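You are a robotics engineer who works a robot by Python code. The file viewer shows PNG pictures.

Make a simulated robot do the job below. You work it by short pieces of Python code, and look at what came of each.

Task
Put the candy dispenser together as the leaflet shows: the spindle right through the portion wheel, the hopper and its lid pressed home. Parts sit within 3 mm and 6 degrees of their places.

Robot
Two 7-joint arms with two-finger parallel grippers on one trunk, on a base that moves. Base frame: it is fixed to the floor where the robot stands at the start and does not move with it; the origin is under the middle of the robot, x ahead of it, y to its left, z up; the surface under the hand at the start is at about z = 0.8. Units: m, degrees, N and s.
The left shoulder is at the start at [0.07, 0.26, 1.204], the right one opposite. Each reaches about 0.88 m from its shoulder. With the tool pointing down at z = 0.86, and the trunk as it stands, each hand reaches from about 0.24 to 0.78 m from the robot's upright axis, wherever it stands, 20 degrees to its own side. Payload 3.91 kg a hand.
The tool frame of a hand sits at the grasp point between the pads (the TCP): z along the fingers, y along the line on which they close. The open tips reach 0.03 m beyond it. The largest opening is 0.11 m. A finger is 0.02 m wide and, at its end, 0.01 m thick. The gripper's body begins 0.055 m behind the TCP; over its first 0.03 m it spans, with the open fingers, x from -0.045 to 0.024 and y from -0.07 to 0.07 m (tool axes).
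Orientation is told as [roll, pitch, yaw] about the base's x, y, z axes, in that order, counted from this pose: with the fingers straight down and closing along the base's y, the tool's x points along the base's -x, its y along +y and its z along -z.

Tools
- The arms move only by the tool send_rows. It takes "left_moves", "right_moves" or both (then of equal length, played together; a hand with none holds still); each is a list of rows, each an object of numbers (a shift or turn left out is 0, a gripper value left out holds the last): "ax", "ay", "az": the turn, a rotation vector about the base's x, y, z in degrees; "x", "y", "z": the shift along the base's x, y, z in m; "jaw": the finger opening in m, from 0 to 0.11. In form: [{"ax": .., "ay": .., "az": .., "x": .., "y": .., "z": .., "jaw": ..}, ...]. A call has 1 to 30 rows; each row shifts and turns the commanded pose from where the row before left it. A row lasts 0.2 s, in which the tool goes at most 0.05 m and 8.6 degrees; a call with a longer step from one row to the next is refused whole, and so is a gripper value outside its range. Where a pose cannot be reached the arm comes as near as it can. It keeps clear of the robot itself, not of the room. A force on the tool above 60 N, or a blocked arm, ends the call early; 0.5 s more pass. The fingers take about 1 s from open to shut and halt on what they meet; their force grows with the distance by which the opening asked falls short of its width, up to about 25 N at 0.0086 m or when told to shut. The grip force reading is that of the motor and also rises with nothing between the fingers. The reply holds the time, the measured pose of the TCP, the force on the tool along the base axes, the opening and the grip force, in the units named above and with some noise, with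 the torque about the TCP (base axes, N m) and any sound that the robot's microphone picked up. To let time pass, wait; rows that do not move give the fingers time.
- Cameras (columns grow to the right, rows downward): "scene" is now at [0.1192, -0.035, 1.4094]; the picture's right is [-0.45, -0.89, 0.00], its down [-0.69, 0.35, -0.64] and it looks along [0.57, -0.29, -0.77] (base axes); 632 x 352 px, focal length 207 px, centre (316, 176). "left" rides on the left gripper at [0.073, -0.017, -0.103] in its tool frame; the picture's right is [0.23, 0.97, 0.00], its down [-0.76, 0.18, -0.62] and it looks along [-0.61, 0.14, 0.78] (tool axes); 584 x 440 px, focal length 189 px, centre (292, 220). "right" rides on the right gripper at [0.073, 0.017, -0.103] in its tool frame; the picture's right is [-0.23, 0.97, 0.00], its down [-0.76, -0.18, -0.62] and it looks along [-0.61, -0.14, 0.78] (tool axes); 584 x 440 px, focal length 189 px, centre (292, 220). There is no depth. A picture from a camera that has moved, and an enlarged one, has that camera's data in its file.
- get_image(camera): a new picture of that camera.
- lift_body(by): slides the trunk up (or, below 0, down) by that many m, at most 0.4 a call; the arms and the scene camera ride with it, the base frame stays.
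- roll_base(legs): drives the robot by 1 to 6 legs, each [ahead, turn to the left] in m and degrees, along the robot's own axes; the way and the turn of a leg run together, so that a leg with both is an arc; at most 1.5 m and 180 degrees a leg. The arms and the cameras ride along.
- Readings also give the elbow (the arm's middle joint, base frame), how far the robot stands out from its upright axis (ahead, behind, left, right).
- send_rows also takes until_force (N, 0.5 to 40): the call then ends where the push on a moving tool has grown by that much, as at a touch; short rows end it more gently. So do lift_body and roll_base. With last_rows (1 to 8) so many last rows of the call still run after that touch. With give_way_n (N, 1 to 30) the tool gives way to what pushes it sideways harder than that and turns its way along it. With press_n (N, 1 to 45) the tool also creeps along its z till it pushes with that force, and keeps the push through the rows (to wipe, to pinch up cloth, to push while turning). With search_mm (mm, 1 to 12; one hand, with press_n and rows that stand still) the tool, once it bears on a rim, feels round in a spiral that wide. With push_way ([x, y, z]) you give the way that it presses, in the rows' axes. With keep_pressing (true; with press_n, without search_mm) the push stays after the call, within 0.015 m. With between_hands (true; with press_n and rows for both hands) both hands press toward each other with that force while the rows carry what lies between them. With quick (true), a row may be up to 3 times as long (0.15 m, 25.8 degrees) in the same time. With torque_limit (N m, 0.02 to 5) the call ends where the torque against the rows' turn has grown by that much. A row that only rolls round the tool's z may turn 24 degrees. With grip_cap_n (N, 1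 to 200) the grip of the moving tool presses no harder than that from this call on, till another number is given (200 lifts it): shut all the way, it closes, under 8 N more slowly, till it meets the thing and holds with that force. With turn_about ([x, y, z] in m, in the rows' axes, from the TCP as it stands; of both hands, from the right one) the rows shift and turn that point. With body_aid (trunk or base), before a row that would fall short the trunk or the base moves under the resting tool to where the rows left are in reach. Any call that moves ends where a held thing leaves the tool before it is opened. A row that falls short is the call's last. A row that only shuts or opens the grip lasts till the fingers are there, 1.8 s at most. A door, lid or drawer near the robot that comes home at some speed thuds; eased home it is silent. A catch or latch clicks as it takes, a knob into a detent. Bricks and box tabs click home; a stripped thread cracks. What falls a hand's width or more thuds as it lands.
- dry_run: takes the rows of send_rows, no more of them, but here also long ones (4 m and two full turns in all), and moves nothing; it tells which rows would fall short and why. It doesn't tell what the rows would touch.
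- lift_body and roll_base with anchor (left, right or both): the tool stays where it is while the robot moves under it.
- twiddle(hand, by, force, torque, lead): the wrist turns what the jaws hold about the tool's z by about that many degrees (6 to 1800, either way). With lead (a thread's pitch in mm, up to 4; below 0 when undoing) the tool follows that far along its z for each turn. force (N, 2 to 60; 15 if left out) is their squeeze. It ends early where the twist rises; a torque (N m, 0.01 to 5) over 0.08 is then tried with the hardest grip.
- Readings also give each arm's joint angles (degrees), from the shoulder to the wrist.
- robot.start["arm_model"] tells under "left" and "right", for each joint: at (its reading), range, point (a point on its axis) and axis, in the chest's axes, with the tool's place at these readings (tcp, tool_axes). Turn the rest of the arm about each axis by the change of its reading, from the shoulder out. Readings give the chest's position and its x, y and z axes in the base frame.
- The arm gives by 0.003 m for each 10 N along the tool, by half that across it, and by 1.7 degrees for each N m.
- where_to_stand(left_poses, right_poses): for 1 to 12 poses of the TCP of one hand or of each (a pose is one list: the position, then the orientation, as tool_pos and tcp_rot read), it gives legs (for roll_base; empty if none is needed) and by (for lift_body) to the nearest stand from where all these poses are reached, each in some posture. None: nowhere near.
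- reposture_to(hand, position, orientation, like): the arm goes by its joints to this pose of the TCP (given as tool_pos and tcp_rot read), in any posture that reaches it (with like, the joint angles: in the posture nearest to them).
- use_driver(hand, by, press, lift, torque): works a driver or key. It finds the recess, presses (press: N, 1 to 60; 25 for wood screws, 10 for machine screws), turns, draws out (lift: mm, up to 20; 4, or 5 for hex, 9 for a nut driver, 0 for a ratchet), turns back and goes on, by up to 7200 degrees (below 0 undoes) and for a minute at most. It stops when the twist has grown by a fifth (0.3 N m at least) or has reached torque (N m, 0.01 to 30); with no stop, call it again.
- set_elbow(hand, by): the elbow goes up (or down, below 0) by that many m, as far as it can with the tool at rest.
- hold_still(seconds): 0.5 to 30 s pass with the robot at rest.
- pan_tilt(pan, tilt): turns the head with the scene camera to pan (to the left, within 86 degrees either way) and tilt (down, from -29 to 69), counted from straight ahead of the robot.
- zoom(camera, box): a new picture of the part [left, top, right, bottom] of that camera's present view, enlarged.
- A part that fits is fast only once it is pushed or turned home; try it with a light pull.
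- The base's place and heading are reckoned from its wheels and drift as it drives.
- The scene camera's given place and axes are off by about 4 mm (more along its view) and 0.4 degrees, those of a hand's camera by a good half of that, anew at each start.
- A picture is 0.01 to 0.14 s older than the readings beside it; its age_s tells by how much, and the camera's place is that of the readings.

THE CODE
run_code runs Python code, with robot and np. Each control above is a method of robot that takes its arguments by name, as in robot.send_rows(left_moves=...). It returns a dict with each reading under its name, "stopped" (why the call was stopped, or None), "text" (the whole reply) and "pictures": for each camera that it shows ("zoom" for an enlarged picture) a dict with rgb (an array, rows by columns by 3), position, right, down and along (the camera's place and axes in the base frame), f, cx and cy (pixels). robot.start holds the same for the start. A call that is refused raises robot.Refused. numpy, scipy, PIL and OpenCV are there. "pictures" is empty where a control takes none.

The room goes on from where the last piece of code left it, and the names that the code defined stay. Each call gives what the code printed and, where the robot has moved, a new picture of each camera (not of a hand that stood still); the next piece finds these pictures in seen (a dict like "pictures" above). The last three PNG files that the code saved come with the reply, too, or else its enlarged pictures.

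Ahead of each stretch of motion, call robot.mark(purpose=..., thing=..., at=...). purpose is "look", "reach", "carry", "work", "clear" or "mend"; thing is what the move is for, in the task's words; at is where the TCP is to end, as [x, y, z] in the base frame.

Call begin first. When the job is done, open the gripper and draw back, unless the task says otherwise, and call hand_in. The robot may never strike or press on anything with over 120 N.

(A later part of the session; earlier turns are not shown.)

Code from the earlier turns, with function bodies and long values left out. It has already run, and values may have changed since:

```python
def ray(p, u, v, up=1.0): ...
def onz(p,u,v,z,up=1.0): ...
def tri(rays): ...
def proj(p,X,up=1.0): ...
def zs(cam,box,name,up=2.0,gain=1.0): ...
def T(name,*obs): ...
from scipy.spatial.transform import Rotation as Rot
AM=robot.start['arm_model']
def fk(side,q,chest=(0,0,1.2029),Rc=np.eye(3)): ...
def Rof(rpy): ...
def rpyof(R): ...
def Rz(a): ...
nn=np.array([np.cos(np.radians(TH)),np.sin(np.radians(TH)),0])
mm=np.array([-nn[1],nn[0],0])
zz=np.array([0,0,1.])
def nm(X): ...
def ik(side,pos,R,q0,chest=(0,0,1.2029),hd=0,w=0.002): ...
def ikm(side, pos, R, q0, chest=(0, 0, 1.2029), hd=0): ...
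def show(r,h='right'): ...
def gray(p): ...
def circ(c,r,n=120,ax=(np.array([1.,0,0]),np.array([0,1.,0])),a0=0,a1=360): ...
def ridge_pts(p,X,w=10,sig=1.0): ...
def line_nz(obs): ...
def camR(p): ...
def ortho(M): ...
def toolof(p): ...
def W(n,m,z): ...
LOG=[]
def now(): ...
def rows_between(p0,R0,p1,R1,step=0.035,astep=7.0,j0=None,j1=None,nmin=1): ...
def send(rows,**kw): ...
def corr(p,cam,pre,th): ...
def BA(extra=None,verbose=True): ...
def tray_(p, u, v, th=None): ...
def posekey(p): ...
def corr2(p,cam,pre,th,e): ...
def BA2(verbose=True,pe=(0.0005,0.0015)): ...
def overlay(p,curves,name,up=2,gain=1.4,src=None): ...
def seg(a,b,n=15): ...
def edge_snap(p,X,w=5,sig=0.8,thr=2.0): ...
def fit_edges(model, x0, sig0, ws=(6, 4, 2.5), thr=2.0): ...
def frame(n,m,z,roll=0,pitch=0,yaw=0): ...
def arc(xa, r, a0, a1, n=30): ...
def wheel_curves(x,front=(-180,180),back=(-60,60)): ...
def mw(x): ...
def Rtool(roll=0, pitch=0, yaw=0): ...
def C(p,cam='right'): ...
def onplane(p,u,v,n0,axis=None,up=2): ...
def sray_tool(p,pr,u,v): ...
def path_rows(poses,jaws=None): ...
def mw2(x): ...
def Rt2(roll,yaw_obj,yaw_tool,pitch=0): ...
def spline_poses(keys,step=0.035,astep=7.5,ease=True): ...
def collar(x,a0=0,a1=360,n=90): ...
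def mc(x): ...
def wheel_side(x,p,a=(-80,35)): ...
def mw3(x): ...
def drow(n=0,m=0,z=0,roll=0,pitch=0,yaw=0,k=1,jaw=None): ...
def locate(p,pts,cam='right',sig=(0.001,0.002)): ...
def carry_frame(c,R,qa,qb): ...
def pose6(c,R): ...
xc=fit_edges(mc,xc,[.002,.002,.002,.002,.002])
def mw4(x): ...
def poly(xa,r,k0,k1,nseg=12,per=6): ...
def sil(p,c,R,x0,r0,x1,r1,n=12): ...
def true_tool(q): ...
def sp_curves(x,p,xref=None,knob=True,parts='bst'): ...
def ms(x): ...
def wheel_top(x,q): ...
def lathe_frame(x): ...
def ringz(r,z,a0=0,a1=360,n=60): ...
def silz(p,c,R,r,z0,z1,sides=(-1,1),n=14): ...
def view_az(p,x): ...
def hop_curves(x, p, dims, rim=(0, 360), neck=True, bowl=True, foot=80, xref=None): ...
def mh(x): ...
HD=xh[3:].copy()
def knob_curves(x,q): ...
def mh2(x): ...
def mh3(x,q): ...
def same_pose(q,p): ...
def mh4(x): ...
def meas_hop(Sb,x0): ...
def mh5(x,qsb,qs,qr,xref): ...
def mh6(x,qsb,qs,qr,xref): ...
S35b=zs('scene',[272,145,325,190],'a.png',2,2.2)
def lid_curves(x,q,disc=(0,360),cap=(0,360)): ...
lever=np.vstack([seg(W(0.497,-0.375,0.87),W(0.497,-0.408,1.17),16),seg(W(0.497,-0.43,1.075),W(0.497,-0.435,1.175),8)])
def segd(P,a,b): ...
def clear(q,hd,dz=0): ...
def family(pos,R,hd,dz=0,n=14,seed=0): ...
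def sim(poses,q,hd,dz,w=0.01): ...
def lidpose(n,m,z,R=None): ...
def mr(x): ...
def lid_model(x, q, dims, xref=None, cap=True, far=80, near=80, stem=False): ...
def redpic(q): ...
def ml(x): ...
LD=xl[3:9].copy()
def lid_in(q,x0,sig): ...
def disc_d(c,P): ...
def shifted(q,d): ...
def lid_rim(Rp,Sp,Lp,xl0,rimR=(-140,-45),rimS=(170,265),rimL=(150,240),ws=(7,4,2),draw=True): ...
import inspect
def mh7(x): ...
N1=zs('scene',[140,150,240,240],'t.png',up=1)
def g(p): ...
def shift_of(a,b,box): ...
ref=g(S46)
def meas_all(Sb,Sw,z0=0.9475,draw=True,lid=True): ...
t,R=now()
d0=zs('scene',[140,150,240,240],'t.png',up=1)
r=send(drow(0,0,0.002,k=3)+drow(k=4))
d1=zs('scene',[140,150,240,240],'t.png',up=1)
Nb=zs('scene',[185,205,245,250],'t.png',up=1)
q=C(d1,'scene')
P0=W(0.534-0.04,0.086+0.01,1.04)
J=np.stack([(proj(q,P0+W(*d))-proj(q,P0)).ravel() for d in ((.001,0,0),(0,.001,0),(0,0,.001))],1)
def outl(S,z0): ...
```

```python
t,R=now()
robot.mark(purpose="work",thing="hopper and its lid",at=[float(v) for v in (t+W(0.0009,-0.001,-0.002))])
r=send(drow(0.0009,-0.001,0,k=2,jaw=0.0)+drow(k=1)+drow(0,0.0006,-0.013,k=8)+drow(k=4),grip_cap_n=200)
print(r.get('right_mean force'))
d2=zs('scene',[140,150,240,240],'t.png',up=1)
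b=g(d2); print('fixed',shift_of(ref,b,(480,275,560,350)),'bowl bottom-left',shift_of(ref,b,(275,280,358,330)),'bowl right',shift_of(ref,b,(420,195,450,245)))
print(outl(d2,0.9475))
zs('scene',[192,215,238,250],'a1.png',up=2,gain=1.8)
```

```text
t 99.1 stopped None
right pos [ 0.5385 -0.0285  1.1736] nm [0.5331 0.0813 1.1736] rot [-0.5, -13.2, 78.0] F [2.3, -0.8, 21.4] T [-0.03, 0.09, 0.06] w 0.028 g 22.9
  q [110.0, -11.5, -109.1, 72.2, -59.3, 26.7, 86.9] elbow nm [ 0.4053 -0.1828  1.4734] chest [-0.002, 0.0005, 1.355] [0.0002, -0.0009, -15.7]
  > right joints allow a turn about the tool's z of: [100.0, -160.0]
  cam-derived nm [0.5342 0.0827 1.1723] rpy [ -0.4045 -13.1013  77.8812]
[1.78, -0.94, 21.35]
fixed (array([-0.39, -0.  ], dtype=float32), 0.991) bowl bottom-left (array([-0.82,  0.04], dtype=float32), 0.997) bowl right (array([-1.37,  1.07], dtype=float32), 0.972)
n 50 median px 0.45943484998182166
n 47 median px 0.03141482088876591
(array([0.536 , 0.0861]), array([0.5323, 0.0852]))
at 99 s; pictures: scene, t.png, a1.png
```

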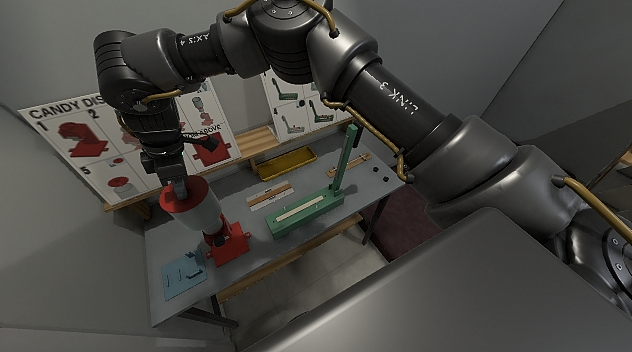

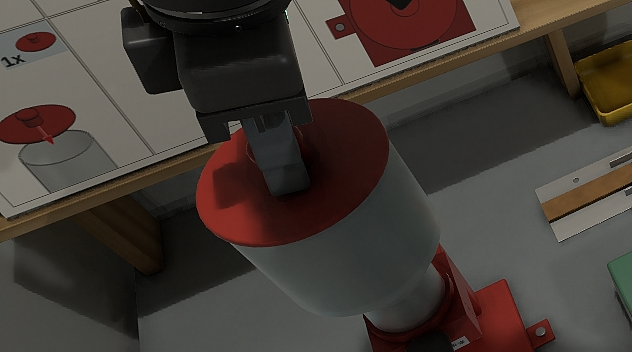

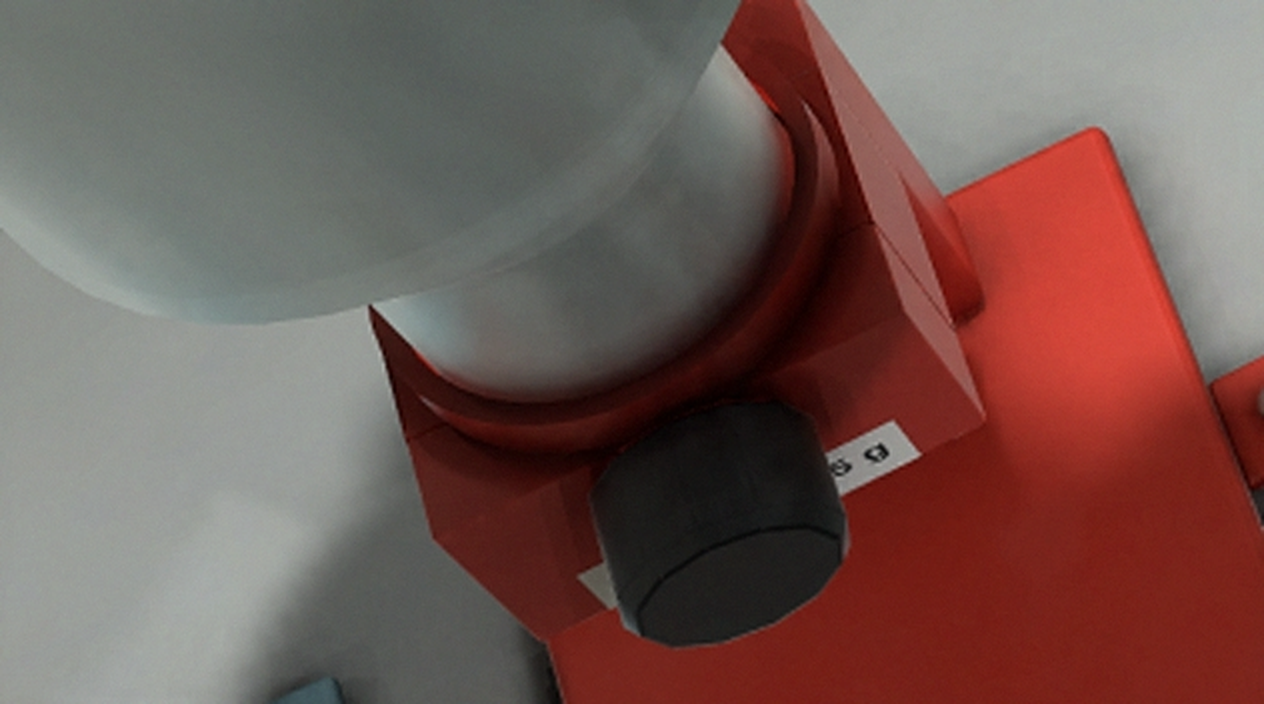

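```python
Nb=zs('scene',[185,205,245,250],'t.png',up=1)
q=C(Nb,'scene')
xcv=fit_edges(lambda x:[(q,X) for X in collar(np.r_[x[:2],xc[2:]],105,255,50)[:1]],[0.5341,0.086],[.002,.002],ws=(7,4,2))
q=dict(q); q['position']=q['position']+W(0.5341-xcv[0],0.0861-xcv[1],0)
c=W(0.5335,0.086,0.9475)
cur=[]
for z_,col in ((0.03,(255,0,0)),(0.04,(0,255,0)),(0.05,(0,0,255))): cur.append((circ(c+zz*z_,HD[3],40,(nn,mm),110,280),col))
for z_,col in ((0.07,(255,255,0)),(0.08,(0,255,255)),(0.09,(255,0,255))): cur.append((circ(c+zz*z_,HD[0],40,(nn,mm),110,280),col))
overlay(q,cur,'a.png',gain=1.9)
q=C(S35b,'scene'); overlay(q,cur,'b.png',gain=1.9)
print([(j['range']) for j in AM['right']['joints']] if 'joints' in AM['right'] else AM['right'])
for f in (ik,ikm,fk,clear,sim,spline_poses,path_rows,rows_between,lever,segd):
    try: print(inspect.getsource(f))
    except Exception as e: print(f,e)
```

```text
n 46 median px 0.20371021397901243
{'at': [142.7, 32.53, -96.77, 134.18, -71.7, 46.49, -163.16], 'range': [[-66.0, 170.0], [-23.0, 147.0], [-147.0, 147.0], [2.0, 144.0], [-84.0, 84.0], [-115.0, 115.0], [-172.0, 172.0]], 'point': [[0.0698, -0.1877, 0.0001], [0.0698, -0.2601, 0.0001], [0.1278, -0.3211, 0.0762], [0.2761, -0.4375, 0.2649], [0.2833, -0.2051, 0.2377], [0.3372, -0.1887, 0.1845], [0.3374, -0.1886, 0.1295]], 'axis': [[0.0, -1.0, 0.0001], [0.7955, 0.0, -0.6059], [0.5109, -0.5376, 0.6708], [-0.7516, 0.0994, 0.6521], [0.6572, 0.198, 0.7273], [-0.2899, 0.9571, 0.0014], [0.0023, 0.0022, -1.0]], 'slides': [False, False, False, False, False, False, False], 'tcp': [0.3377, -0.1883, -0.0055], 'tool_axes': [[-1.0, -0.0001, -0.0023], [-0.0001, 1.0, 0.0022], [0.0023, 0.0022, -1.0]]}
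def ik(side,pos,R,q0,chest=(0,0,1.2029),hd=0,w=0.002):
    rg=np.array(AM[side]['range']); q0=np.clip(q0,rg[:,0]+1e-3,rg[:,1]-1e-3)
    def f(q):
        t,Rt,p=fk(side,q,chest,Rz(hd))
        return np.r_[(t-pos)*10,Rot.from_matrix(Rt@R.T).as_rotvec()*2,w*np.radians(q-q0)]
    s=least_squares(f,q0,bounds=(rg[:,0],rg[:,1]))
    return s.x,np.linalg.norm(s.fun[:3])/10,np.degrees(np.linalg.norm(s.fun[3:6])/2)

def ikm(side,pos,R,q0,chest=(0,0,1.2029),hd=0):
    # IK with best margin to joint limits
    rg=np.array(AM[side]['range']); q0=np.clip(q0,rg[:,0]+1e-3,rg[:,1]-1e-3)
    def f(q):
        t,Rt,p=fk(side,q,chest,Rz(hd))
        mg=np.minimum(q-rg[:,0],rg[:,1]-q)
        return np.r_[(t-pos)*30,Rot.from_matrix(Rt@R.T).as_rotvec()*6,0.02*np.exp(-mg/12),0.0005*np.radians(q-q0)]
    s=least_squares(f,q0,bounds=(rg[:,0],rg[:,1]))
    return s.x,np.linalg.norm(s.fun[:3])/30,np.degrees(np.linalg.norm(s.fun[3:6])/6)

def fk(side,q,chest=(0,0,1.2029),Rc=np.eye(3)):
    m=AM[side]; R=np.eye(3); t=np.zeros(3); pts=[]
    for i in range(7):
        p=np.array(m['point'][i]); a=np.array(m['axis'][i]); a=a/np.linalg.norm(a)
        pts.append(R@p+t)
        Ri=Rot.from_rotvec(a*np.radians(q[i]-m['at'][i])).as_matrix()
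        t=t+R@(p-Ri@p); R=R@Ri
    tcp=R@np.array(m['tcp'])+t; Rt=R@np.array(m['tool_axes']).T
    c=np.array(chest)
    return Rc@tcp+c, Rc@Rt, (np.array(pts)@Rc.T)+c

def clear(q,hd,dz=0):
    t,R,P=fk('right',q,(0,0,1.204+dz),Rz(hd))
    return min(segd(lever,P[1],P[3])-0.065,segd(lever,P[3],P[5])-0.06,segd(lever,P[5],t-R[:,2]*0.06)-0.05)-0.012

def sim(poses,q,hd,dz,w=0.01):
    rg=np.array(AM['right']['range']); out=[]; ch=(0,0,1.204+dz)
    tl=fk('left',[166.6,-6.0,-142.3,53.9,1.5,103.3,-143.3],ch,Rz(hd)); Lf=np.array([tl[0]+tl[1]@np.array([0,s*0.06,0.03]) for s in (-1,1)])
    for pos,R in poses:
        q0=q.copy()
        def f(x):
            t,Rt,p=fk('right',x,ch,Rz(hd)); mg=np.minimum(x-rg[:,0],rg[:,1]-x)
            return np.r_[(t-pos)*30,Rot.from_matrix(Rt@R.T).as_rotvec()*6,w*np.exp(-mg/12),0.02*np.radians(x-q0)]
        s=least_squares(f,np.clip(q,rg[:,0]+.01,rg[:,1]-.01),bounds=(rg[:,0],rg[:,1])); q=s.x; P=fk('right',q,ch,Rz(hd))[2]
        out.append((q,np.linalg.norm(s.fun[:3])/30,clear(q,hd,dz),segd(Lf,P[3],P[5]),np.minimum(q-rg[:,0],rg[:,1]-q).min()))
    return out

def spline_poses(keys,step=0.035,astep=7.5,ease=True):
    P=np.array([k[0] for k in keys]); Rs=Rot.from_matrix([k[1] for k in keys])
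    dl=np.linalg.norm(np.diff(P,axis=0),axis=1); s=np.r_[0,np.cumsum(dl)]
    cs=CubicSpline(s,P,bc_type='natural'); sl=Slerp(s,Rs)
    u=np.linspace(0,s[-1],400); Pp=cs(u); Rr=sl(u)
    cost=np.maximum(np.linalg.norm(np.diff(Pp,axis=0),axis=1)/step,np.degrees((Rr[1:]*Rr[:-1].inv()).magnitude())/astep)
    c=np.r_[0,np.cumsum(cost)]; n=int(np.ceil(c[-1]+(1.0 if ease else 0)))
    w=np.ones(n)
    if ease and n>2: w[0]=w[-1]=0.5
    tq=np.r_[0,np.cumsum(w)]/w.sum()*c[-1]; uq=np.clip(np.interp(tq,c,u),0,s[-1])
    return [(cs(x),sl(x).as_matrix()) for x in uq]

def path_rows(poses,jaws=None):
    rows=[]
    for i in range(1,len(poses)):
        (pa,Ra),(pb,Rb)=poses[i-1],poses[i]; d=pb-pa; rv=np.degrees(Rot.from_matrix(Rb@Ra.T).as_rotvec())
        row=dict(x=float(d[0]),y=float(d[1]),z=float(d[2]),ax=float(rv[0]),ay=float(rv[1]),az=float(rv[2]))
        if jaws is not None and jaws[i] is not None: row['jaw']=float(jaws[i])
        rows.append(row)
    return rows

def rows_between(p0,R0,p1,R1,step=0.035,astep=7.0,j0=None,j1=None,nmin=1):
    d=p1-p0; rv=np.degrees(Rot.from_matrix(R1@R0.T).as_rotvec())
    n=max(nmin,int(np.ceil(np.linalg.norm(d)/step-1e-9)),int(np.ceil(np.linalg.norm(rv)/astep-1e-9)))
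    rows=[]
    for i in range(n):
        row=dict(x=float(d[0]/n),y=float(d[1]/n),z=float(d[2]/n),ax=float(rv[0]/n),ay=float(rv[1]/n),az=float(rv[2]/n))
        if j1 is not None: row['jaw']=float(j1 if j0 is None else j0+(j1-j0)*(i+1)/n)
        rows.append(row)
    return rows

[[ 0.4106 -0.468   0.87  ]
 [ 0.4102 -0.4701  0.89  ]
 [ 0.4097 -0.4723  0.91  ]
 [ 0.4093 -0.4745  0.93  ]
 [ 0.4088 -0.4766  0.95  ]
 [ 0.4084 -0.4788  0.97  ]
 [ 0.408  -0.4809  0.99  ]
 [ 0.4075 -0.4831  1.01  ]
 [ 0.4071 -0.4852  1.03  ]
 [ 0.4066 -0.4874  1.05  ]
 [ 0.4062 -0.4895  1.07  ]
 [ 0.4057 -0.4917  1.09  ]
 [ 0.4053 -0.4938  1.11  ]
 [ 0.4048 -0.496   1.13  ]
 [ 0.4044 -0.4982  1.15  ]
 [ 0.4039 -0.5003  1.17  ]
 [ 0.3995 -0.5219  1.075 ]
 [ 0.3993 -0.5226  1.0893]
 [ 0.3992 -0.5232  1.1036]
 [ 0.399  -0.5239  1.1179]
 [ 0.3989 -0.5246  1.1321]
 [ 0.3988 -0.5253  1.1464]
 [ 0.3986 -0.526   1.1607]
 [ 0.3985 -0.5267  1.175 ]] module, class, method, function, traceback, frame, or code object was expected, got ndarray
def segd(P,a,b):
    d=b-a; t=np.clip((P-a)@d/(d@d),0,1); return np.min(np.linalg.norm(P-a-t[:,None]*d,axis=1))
at 99 s; pictures: t.png, a.png, b.png
```

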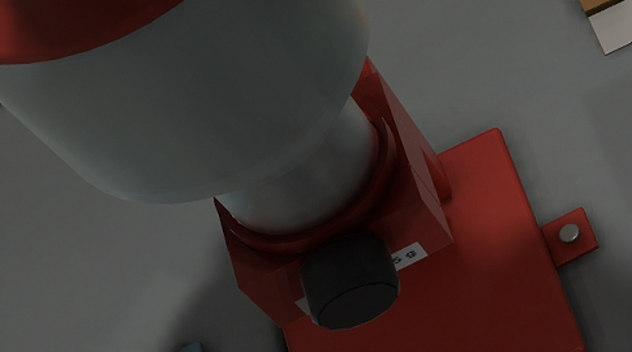

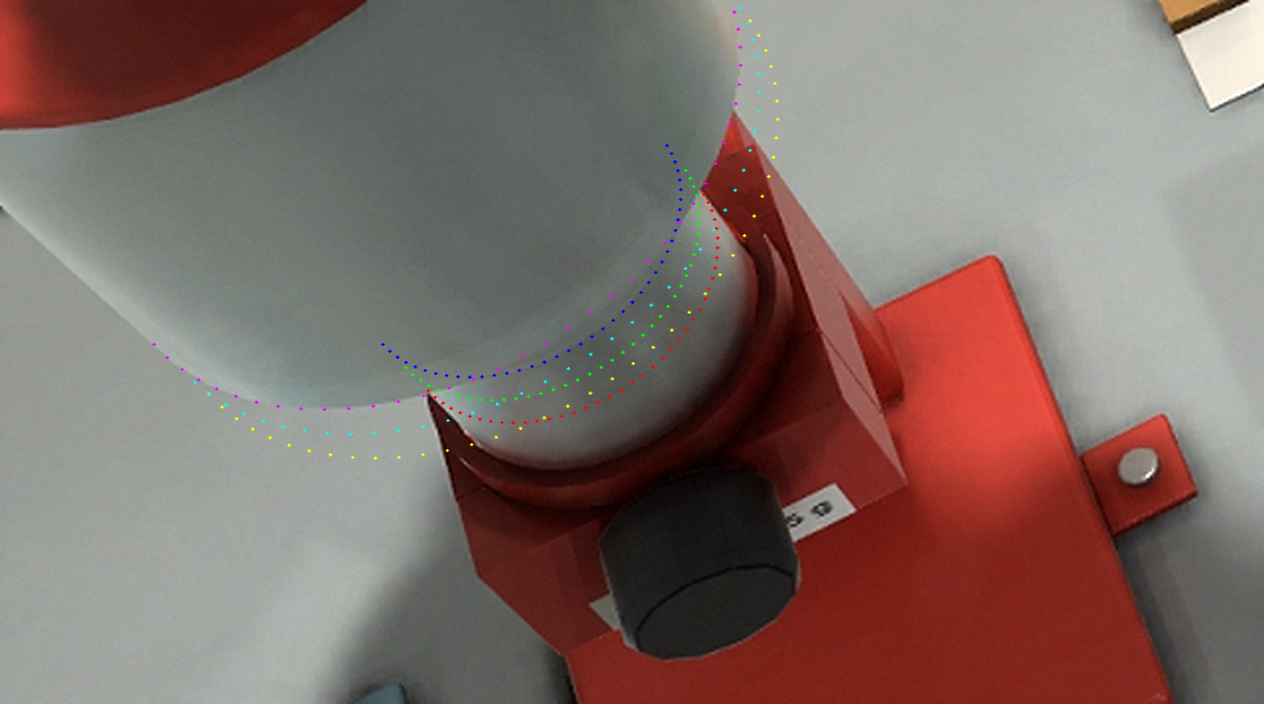

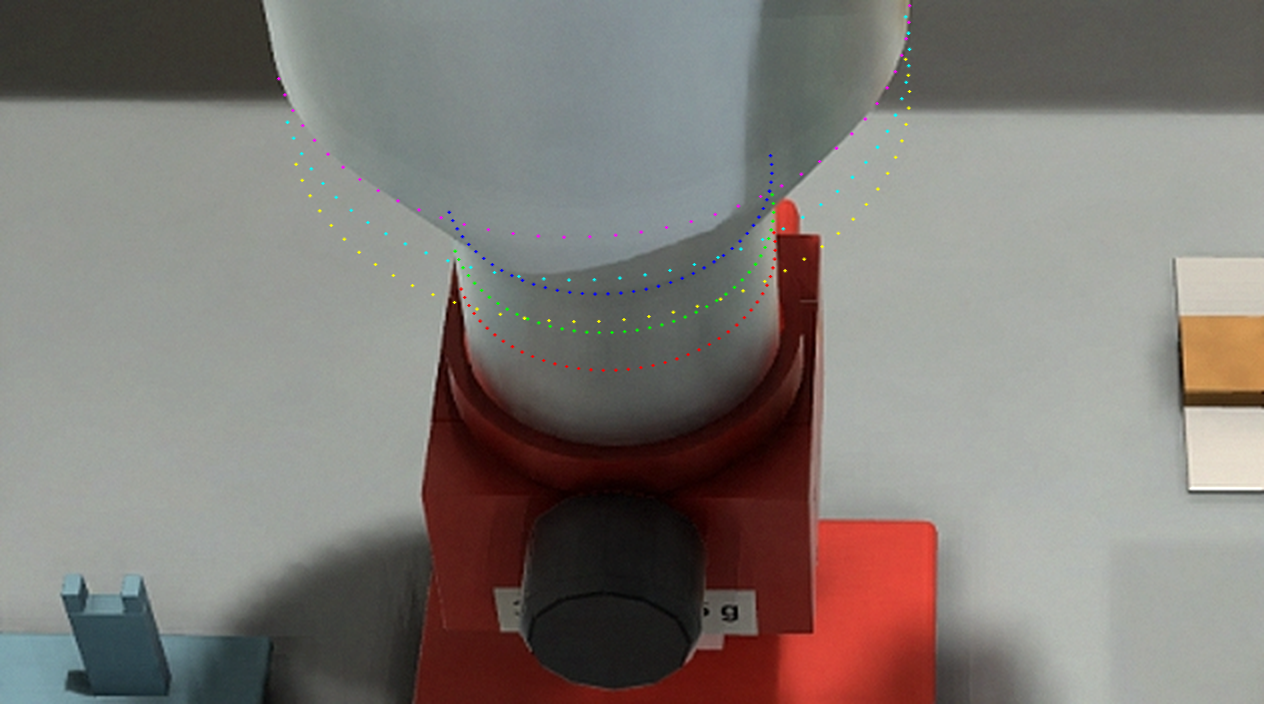

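```python
rl=LOG[-1][0]; qn=np.array(rl['right_joint angles']); hdn=-15.7; dzn=0.151
AX=W(0.5341,0.0861,0)
def Rside(az,tilt,camup):
    hdir=nn*np.cos(np.radians(az))+mm*np.sin(np.radians(az))
    zt=hdir*np.cos(np.radians(tilt))-zz*np.sin(np.radians(tilt))
    upv=hdir*np.sin(np.radians(tilt))+zz*np.cos(np.radians(tilt))
    xt=upv if camup else -upv
    return np.stack([xt,np.cross(zt,xt),zt],1)
for camup in (False,True):
  for dz_ in (0.151,0.0):
    for az in (30,45,60,75,90):
        for tl_ in (10,):
            Rg_=Rside(az,tl_,camup); pos=AX+zz*0.978-Rg_[:,2]*0.014
            best=None
            for q0 in (qn,[60,30,-60,90,0,0,0],[90,40,-110,100,-30,-30,100],[40,40,-60,100,30,30,-100],[90,20,-110,100,-30,-40,-100]):
                q_,e,ea=ikm('right',pos,Rg_,np.array(q0,float),(0,0,1.204+dz_),hdn)
                rg=np.array(AM['right']['range']); mg=np.minimum(q_-rg[:,0],rg[:,1]-q_).min()
                if e<0.001 and ea<0.5:
                    P=fk('right',q_,(0,0,1.204+dz_),Rz(hdn))[2]
                    print(camup,dz_,az,tl_,np.round(q_),'mg',round(mg),'lever',round(clear(q_,hdn,dz_),3),'elbow',np.round(nm(P[3]),2),'wrist',np.round(nm(P[5]),2)); break
            else: print(camup,dz_,az,tl_,'none')
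```

```text
False 0.151 30 10 [ 32.   6. -87.  90.  42. -31.  27.] mg 29 lever 0.189 elbow [ 0.25 -0.29  1.03] wrist [ 0.36 -0.01  1.01]
False 0.151 45 10 [ 40.  13. -90.  91.  25. -22.  41.] mg 36 lever 0.142 elbow [ 0.29 -0.34  1.07] wrist [ 0.39 -0.06  1.01]
False 0.151 60 10 [ 45.  17. -89.  87.  10.  -6.  49.] mg 40 lever 0.114 elbow [ 0.31 -0.36  1.09] wrist [ 0.43 -0.09  1.01]
False 0.151 75 10 [ 50.  16. -89.  79.  -2.  12.  51.] mg 39 lever 0.09 elbow [ 0.33 -0.36  1.12] wrist [ 0.48 -0.11  1.01]
False 0.151 90 10 [ 56.  12. -91.  66. -11.  33.  49.] mg 35 lever 0.077 elbow [ 0.36 -0.33  1.14] wrist [ 0.53 -0.11  1.01]
False 0.0 30 10 [ 43.   6. -86. 110.  47. -55.  18.] mg 29 lever 0.128 elbow [ 0.31 -0.29  0.93] wrist [ 0.36 -0.01  1.01]
False 0.0 45 10 [ 57.  16. -92. 111.  19. -44.  53.] mg 33 lever 0.065 elbow [ 0.36 -0.36  1.  ] wrist [ 0.39 -0.06  1.01]
False 0.0 60 10 [ 61.  21. -88. 107.   2. -24.  63.] mg 37 lever 0.057 elbow [ 0.36 -0.39  1.03] wrist [ 0.43 -0.09  1.01]
False 0.0 75 10 [ 65.  21. -87.  99.  -7.  -2.  66.] mg 44 lever 0.044 elbow [ 0.37 -0.4   1.05] wrist [ 0.48 -0.11  1.01]
False 0.0 90 10 [ 69.  19. -88.  88. -14.  21.  64.] mg 42 lever 0.032 elbow [ 0.39 -0.38  1.07] wrist [ 0.53 -0.11  1.01]
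True 0.151 30 10 [  43.    6. -105.   88.   52.  -38. -142.] mg 29 lever 0.143 elbow [ 0.3  -0.29  1.07] wrist [ 0.36 -0.01  1.01]
True 0.151 45 10 [  47.   13. -102.   90.   32.  -25. -131.] mg 36 lever 0.113 elbow [ 0.32 -0.34  1.09] wrist [ 0.39 -0.06  1.01]
True 0.151 60 10 [  51.   16.  -99.   87.   17.   -7. -126.] mg 39 lever 0.095 elbow [ 0.33 -0.36  1.12] wrist [ 0.43 -0.09  1.01]
True 0.151 75 10 [  55.   16.  -99.   79.    7.   12. -123.] mg 39 lever 0.078 elbow [ 0.35 -0.36  1.14] wrist [ 0.48 -0.11  1.01]
True 0.151 90 10 [ 38.  -9.  -5.  41. -82. -13. 169.] mg 2 lever 0.166 elbow [ 0.31 -0.22  1.08] wrist [ 0.53 -0.11  1.01]
True 0.0 30 10 [ 109.  -20. -143.  112.  -18.  -81.  -11.] mg 3 lever 0.233 elbow [ 0.4  -0.14  1.29] wrist [ 0.36 -0.01  1.01]
True 0.0 45 10 [  63.   16.  -99.  111.   23.  -45. -123.] mg 33 lever 0.05 elbow [ 0.37 -0.36  1.03] wrist [ 0.39 -0.06  1.01]
True 0.0 60 10 [  66.   20.  -95.  107.    7.  -24. -114.] mg 37 lever 0.045 elbow [ 0.38 -0.39  1.05] wrist [ 0.43 -0.09  1.01]
True 0.0 75 10 [  69.   21.  -95.   99.   -1.   -2. -111.] mg 44 lever 0.037 elbow [ 0.38 -0.4   1.07] wrist [ 0.48 -0.11  1.01]
True 0.0 90 10 [  71.   19.  -92.   88.  -10.   21. -114.] mg 42 lever 0.029 elbow [ 0.39 -0.38  1.08] wrist [ 0.53 -0.11  1.01]
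at 99 s; pictures: none, as the robot has not moved
```

```python
def boxpts(x0,x1,y0,y1,z0,z1,n=7):
    G=np.stack(np.meshgrid(np.linspace(x0,x1,n),np.linspace(y0,y1,n*2+1),np.linspace(z0,z1,n)),-1).reshape(-1,3); return G
def handpts(jaw):
    f=[boxpts(-.01,.01,s*jaw/2,s*(jaw/2+.014),-.055,.03,5) for s in (-1,1)]
    return np.vstack(f),np.vstack([boxpts(-.045,.024,-.07,.07,-.085,-.055),boxpts(-.062,.045,-.06,.06,-.2,-.085),boxpts(.04,.10,-.01,.045,-.135,-.085)])
PROF=np.array([[0.9475,.0293],[0.9975,.0293],[1.0375,.054],[1.136,.054],[1.1362,.0558],[1.142,.0558],[1.1421,.015],[1.169,.015]])
zz_=np.linspace(0.9475,1.169,300); PP=np.stack([np.interp(zz_,PROF[:,0],PROF[:,1]),zz_],1)
PP=np.vstack([PP,np.stack([np.linspace(0,.0558,30),np.full(30,1.142)],1),np.stack([np.linspace(0,.015,8),np.full(8,1.169)],1)])
def d_hop(X):
    rz=np.stack([np.linalg.norm((X-AX)[:,:2],axis=1),X[:,2]],1)
    d=np.linalg.norm(rz[:,None]-PP[None],axis=2).min(1)
    ins=(rz[:,1]>0.9475)&(rz[:,1]<1.169)&(rz[:,0]<np.interp(rz[:,1],PROF[:,0],PROF[:,1]))
    return np.where(ins,-d,d).min()
def d_box(X,lo,hi):
    Y=np.stack([X@nn,X@mm,X[:,2]],1); return np.linalg.norm(np.maximum(np.maximum(np.array(lo)-Y,Y-np.array(hi)),0),axis=1).min()
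def d_rest(X): return min(d_box(X,(.499,.049,.8),(.585,.123,.958)),d_box(X,(.47,.068,.917),(.5,.104,.954)),d_box(X,(.42,-.5,.8),(.58,-.1,.89)))
t,R=now(); t0=t+zz*0.0003
AZ,TL,ZC,DL=55,8,0.978,0.015
Rg_=Rside(AZ,TL,False); PG=AX+zz*ZC-Rg_[:,2]*DL
keysN=[(t0,R),(W(.532,.052,1.192),Rside(88,72,False)),(W(.508,-.012,1.175),Rside(78,54,False)),(W(.478,-.025,1.085),Rside(66,31,False)),(W(.473,-.003,1.010),Rside(57,13,False)),(PG-Rg_[:,2]*0.062,Rg_)]
psN=spline_poses(keysN,step=0.03,astep=7)
jw=[None]+list(np.minimum(0.045+0.01*np.arange(1,len(psN)),0.085))
S=sim(psN+[(PG,Rg_)],qn,hdn,dzn)
for (p_,R_),j,s in zip(psN+[(PG,Rg_)],[0.045]+jw[1:]+[0.085],S):
    f_,b_=handpts(j); f_=p_+f_@R_.T; b_=p_+b_@R_.T
    print(np.round(nm(p_),3),'fing',round(d_hop(f_),3),round(d_rest(f_),3),'body',round(d_hop(b_),3),round(d_rest(b_),3),'q',np.round(s[0]),'lever',round(s[2],3),'mg',round(s[4]))
rowsN=path_rows(psN,jw)
print(len(rowsN)); print(robot.dry_run(right_moves=drow(0,0,0.011)+rowsN)['text'])
```

```text
[0.534 0.083 1.173] fing -0.001 0.183 body 0.056 0.263 q [ 110.  -12. -109.   72.  -59.   27.   87.] lever 0.305 mg 11
[0.534 0.072 1.181] fing 0.007 0.191 body 0.067 0.27 q [ 110.   -8. -108.   76.  -58.   26.   88.] lever 0.298 mg 15
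[0.531 0.048 1.193] fing 0.019 0.203 body 0.085 0.282 q [ 110.   -1. -105.   83.  -56.   23.   91.] lever 0.278 mg 22
[0.525 0.026 1.194] fing 0.023 0.205 body 0.097 0.283 q [ 108.    6. -103.   92.  -53.   17.   95.] lever 0.249 mg 29
[0.517 0.005 1.187] fing 0.029 0.202 body 0.105 0.279 q [ 105.   13. -101.  100.  -49.   11.   97.] lever 0.218 mg 35
[ 0.508 -0.012  1.175] fing 0.032 0.194 body 0.109 0.27 q [ 101.   20. -100.  107.  -45.    4.   99.] lever 0.183 mg 37
[ 0.499 -0.023  1.157] fing 0.039 0.18 body 0.105 0.256 q [  97.   25. -100.  112.  -40.   -4.   98.] lever 0.149 mg 32
[ 0.491 -0.028  1.135] fing 0.046 0.163 body 0.099 0.228 q [  91.   28. -100.  116.  -33.  -11.   94.] lever 0.116 mg 28
[ 0.484 -0.028  1.111] fing 0.047 0.142 body 0.093 0.191 q [  84.   31. -101.  118.  -25.  -18.   89.] lever 0.088 mg 26
[ 0.478 -0.025  1.085] fing 0.046 0.121 body 0.093 0.153 q [  76.   33. -101.  118.  -16.  -22.   80.] lever 0.071 mg 26
[ 0.472 -0.021  1.058] fing 0.045 0.099 body 0.1 0.114 q [  67.   34. -101.  117.   -4.  -24.   69.] lever 0.073 mg 27
[ 0.47  -0.015  1.033] fing 0.042 0.076 body 0.103 0.077 q [  58.   33. -101.  114.    7.  -23.   58.] lever 0.091 mg 30
[ 0.472 -0.005  1.012] fing 0.041 0.053 body 0.099 0.045 q [  51.   31. -100.  109.   17.  -19.   51.] lever 0.107 mg 35
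[0.483 0.014 0.995] fing 0.034 0.028 body 0.081 0.026 q [  47.   27. -100.  103.   23.  -15.   48.] lever 0.114 mg 41
[0.49  0.024 0.989] fing 0.029 0.021 body 0.07 0.018 q [ 46.  24. -99.  99.  24. -13.  47.] lever 0.117 mg 45
[0.526 0.074 0.98 ] fing 0.013 0.008 body 0.01 0.023 q [ 47.  16. -98.  88.  22. -11.  50.] lever 0.11 mg 39
14
every row is in reach
at 99 s; pictures: scene
```

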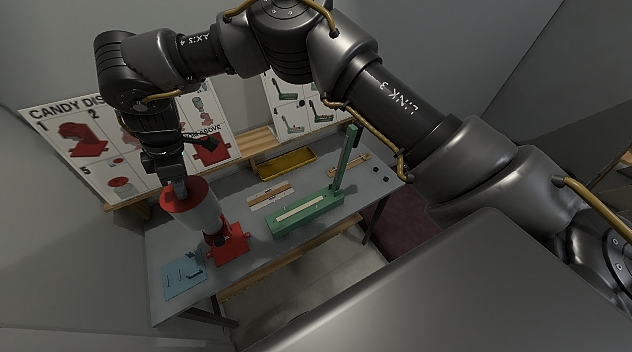

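```python
Sx=zs('scene',[225,175,305,250],'a.png',up=2,gain=1.4)
def trial(keysN,verbose=False):
    psN=spline_poses(keysN,step=0.03,astep=7)
    jw=[None]+list(np.minimum(0.045+0.01*np.arange(1,len(psN)),0.085))
    res=[]
    for w_ in (0.01,0.0):
        S=sim(psN+[(PG,Rg_)],qn,hdn,dzn,w=w_); res.append(round(min(s[2] for s in S),3))
    dh=[]
    for (p_,R_),j,s in zip(psN+[(PG,Rg_)],[0.045]+jw[1:]+[0.085],S):
        f_,b_=handpts(j); f_=p_+f_@R_.T; b_=p_+b_@R_.T; dh.append(round(min(d_hop(f_),d_hop(b_)),3))
        if verbose: print(np.round(nm(p_),3),dh[-1],round(min(d_rest(f_),d_rest(b_)),3),np.round(s[0]),'elbow',np.round(nm(fk('right',s[0],(0,0,1.204+dzn),Rz(hdn))[2][3]),2),round(s[2],3))
    print(len(psN),'lever',res,'hop',dh); return psN,jw
AZ=48; Rg_=Rside(AZ,TL,False); PG=AX+zz*ZC-Rg_[:,2]*DL
keysN=[(t0,R),(W(.531,.055,1.194),Rside(82,71,False)),(W(.496,.003,1.178),Rside(66,50,False)),(W(.458,-.003,1.09),Rside(53,26,False)),(W(.463,.008,1.012),Rside(49,11,False)),(PG-Rg_[:,2]*0.062,Rg_)]
psN,jw=trial(keysN,True)
```

```text
[0.534 0.083 1.173] -0.001 0.183 [ 110.  -12. -109.   72.  -59.   27.   87.] elbow [ 0.4  -0.18  1.47] 0.305
[0.534 0.073 1.182] 0.008 0.192 [ 110.   -8. -107.   76.  -59.   24.   90.] elbow [ 0.41 -0.21  1.47] 0.296
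[0.53  0.053 1.195] 0.019 0.205 [ 109.   -1. -103.   84.  -57.   19.   97.] elbow [ 0.41 -0.25  1.47] 0.274
[0.523 0.038 1.196] 0.023 0.207 [ 108.    5. -101.   93.  -55.   12.  103.] elbow [ 0.41 -0.29  1.46] 0.249
[0.514 0.023 1.193] 0.026 0.205 [105.  11. -99. 102. -51.   4. 108.] elbow [ 0.41 -0.33  1.45] 0.224
[0.503 0.01  1.185] 0.028 0.199 [102.  16. -98. 110. -48.  -4. 112.] elbow [ 0.41 -0.37  1.43] 0.198
[ 0.491 -0.001  1.172] 0.029 0.19 [ 98.  21. -98. 117. -44. -14. 113.] elbow [ 0.4  -0.39  1.4 ] 0.17
[ 0.478 -0.007  1.152] 0.032 0.175 [ 93.  24. -99. 122. -38. -25. 111.] elbow [ 0.4  -0.42  1.37] 0.136
[ 0.468 -0.007  1.129] 0.037 0.156 [ 84.  27. -99. 125. -30. -36. 103.] elbow [ 0.39 -0.43  1.32] 0.1
[ 0.461 -0.004  1.104] 0.038 0.134 [ 73.  29. -98. 126. -16. -43.  87.] elbow [ 0.37 -0.44  1.25] 0.072
[ 0.456 -0.002  1.076] 0.039 0.11 [ 61.  30. -98. 124.   2. -44.  66.] elbow [ 0.34 -0.45  1.19] 0.084
[ 0.455 -0.001  1.047] 0.039 0.083 [ 51.  30. -98. 120.  17. -38.  50.] elbow [ 0.3  -0.45  1.14] 0.114
[0.46  0.005 1.018] 0.037 0.056 [ 45.  28. -98. 113.  26. -28.  41.] elbow [ 0.28 -0.43  1.1 ] 0.133
[0.475 0.02  0.997] 0.033 0.03 [ 42.  24. -98. 105.  30. -22.  40.] elbow [ 0.28 -0.41  1.09] 0.138
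[0.483 0.029 0.989] 0.029 0.021 [ 41.  22. -98. 101.  31. -20.  41.] elbow [ 0.28 -0.4   1.08] 0.139
[0.524 0.075 0.98 ] 0.01 0.008 [ 43.  14. -96.  89.  27. -18.  46.] elbow [ 0.3  -0.34  1.08] 0.126
15 lever [np.float64(0.072), np.float64(0.072)] hop [np.float64(-0.001), np.float64(0.008), np.float64(0.019), np.float64(0.023), np.float64(0.026), np.float64(0.028), np.float64(0.029), np.float64(0.032), np.float64(0.037), np.float64(0.038), np.float64(0.039), np.float64(0.039), np.float64(0.037), np.float64(0.033), np.float64(0.029), np.float64(0.01)]
at 99 s; pictures: a.png
```

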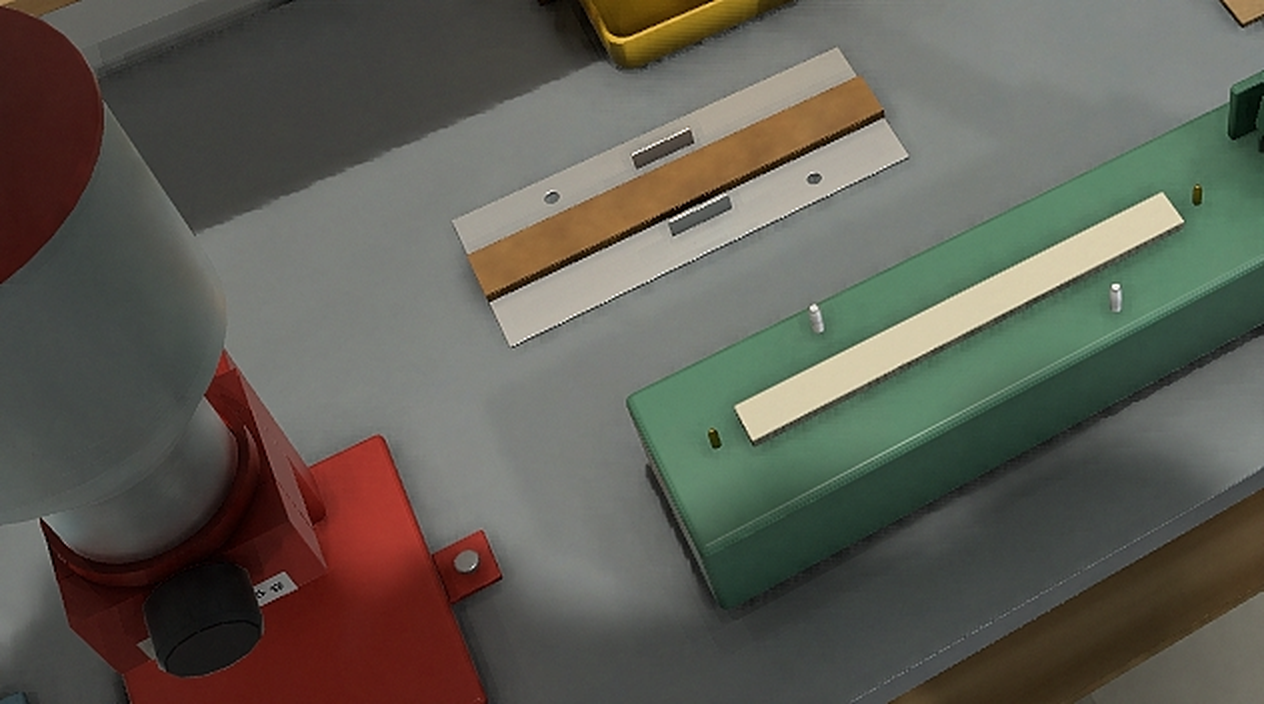

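```python
qx=C(Sx,'scene')
for uv,z_ in (((725,608),0.80),((708,550),0.84),((627,400),0.84)):
    print(np.round(nm(onz(qx,np.array(uv)/2,z_)),3)) if True else None
def worst(ps):
    S=sim(ps,qn,hdn,dzn); out=[]
    for (p_,R_),s in zip(ps,S):
        t_,Rt_,P=fk('right',s[0],(0,0,1.204+dzn),Rz(hdn)); ax=(P[5]-P[1]); ax/=np.linalg.norm(ax); w=[]
        for a in range(-50,51,5):
            E=P[1]+Rot.from_rotvec(ax*np.radians(a)).apply(P[3]-P[1])
            w.append(min(segd(lever,P[1],E)-0.065,segd(lever,E,P[5])-0.06)-0.012)
        out.append(round(float(min(w)),3))
    return out
print(worst(psN+[(PG,Rg_)]))
```

```text
Traceback (most recent call last):
  File "code112", line 3, in <module>
    print(np.round(nm(onz(qx,np.array(uv)/2,z_)),3)) if True else None
                      ~~~^^^^^^^^^^^^^^^^^^^^^^
TypeError: onz() missing 1 required positional argument: 'z'
at 99 s; pictures: none, as the robot has not moved
```

```python
for uv,z_ in (((725,608),0.80),((708,550),0.84),((627,400),0.84)):
    print(np.round(nm(onz(qx,uv[0]/2,uv[1]/2,z_)),3))
def worst(ps):
    S=sim(ps,qn,hdn,dzn); out=[]
    for (p_,R_),s in zip(ps,S):
        t_,Rt_,P=fk('right',s[0],(0,0,1.204+dzn),Rz(hdn)); ax=(P[5]-P[1]); ax/=np.linalg.norm(ax); w=[]
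        for a in range(-50,51,5):
            E=P[1]+Rot.from_rotvec(ax*np.radians(a)).apply(P[3]-P[1])
            w.append(min(segd(lever,P[1],E)-0.065,segd(lever,E,P[5])-0.06)-0.012)
        out.append(round(float(min(w)),3))
    return out
print(worst(psN+[(PG,Rg_)]))
```

```text
[ 0.464 -0.069  0.8  ]
[ 0.471 -0.072  0.84 ]
[ 0.549 -0.069  0.84 ]
[0.183, 0.167, 0.132, 0.096, 0.066, 0.049, 0.048, 0.059, 0.067, 0.071, 0.067, 0.058, 0.049, 0.048, 0.051, 0.069]
at 99 s; pictures: none, as the robot has not moved
```

```python
robot.mark(purpose="mend",thing="hopper",at=[float(v) for v in PG])
rowsN=path_rows(psN,jw)
r=send(drow(0,-0.0004,0.0095,k=2)+drow(k=1,jaw=0.045)+rowsN)
print('aim',nm(psN[-1][0]),rpyof(Rg_))
N2=zs('scene',[150,170,270,310],'a1.png',up=2,gain=1.3)
R50=zs('right',[140,40,444,270],'a2.png',up=2,gain=1.3)
```

```text
t 103.1 stopped None
right pos [ 0.4778 -0.0701  0.9896] nm [0.4821 0.0282 0.9896] rot [-1.9, -81.7, 38.4] F [0.2, 0.0, 0.1] T [0.03, 0.06, -0.01] w 0.0853 g 0.1
  q [40.4, 22.8, -95.9, 101.9, 29.3, -19.7, 39.8] elbow nm [ 0.2714 -0.4003  1.0777] chest [0.0013, -0.0003, 1.3564] [0.0002, -0.0009, -15.8]
  > right joints allow a turn about the tool's z of: [170.0, -230.0]
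  cam-derived nm [0.4813 0.0289 0.9887] rpy [ -1.4132 -81.5853  38.0909]
aim [0.4831 0.0294 0.9887] [  0.  -82.   36.3]
at 103 s; pictures: scene, right, left, a1.png, a2.png
```

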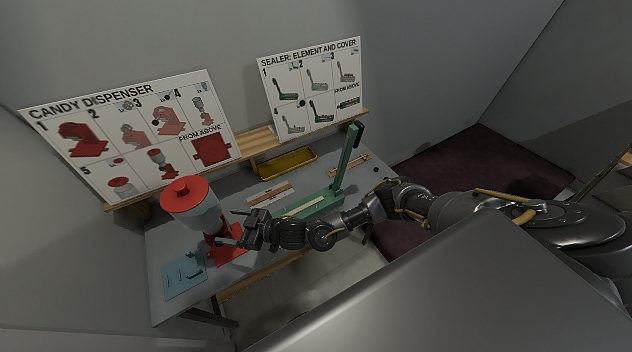

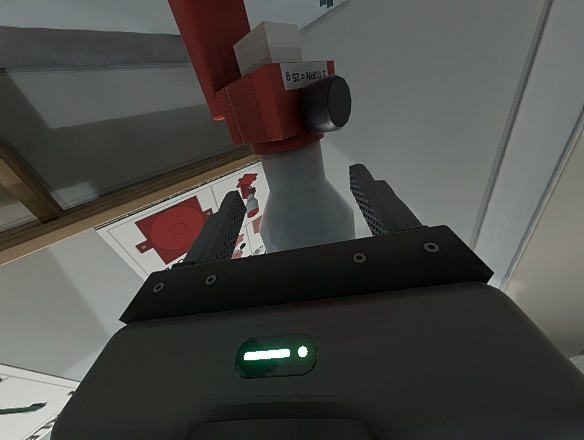

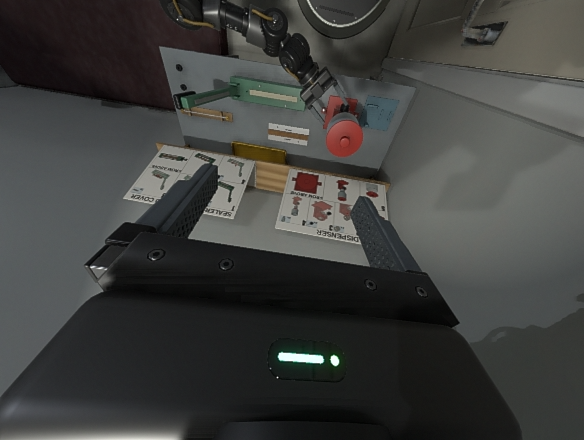

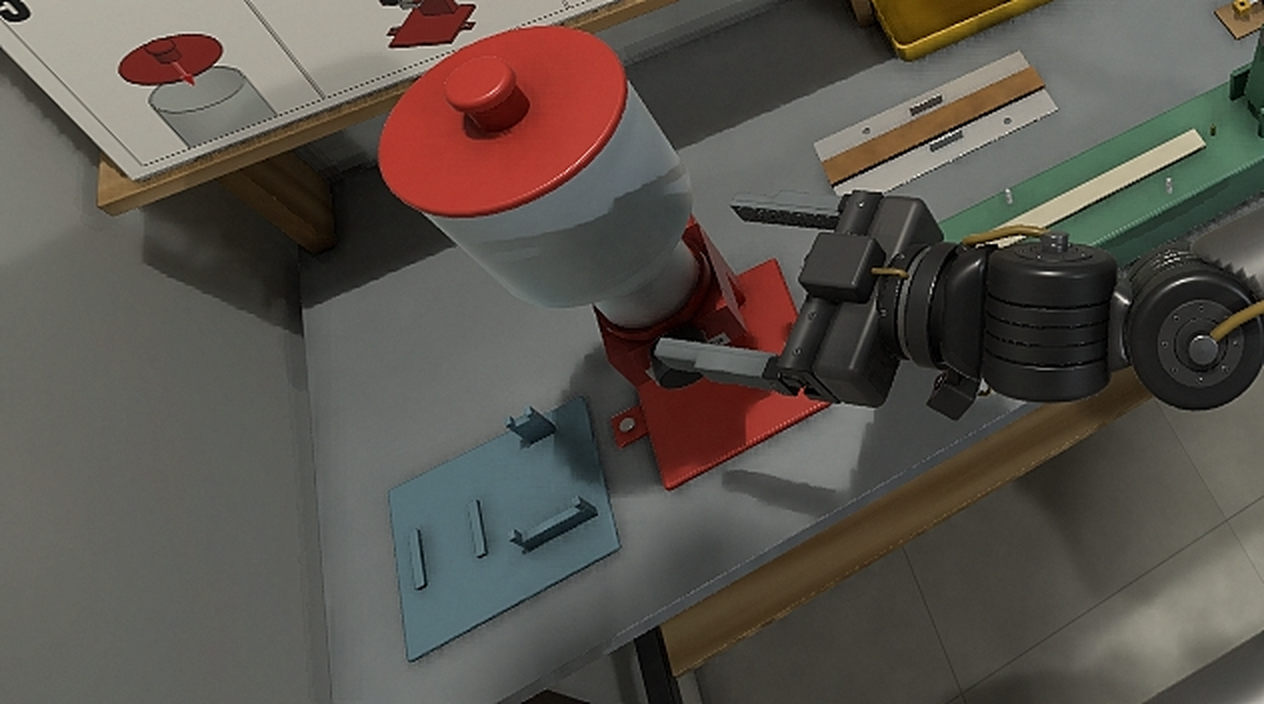

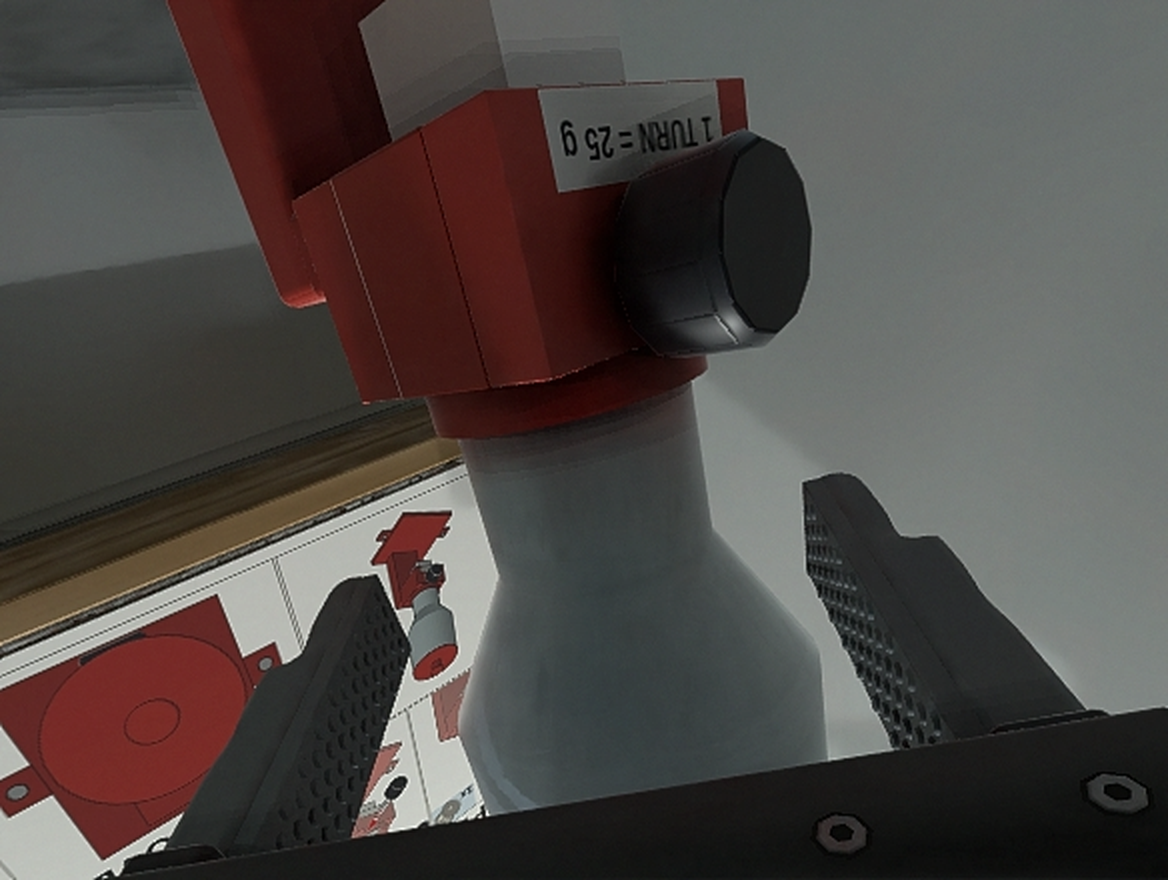

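```python
q50=C(R50); t50,Rt50=now()
x0=np.r_[0.5341,0.0861,0.9475]
def mneck(x):
    c,R_=lathe_frame(np.r_[x[:3],x[3],x[4]]); az=view_az(q50,x0)
    L=silz(q50,c,R_,HD[3],0.016,0.045,n=14)+silz(q50,c,R_,HD[0],0.096,0.125,n=10)
    return [(q50,c+X@R_.T) for X in L]
xn=fit_edges(mneck,np.r_[x0,0,0],[.003,.003,.0001,.5,.5],ws=(9,5,2.5))
def mcol(x):
    c=W(x[0],x[1],x[2]); az=view_az(q50,x0)
    return [(q50,circ(c,xc[3],40,(nn,mm),az-70,az+70))]+[(q50,c+X) for X in [Y@np.stack([nn,mm,zz]) for Y in silz(q50,c,np.stack([nn,mm,zz],1),xc[3],-0.006,-0.001,n=5)]]
xcc=fit_edges(mcol,[0.5341,0.0861,0.9569],[.003,.003,.002],ws=(9,5,2.5))
print('neck',xn,'collar',xcc)
overlay(q50,[X for p,X in mneck(xn)]+[(X,(0,255,255)) for p,X in mcol(xcc)],'a.png',gain=1.6)
print('tool',nm(t50),'axes',np.round(nm(Rt50[:,0]),3),np.round(nm(Rt50[:,1]),3),np.round(nm(Rt50[:,2]),3))
cN=W(xn[0],xn[1],0.978); print('neck in tool',Rt50.T@(cN-t50))
```

```text
n 50 median px 0.1121285748811599
n 53 median px 0.11693560654246768
neck [ 0.5325  0.0858  0.9475 -0.067   0.208 ] collar [0.5327 0.0854 0.9563]
tool [0.4813 0.0289 0.9887] axes [-0.094 -0.112 -0.989] [-0.748  0.664 -0.004] [ 0.657  0.739 -0.146]
neck in tool [-0.0006 -0.0005  0.0773]
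at 103 s; pictures: a.png
```

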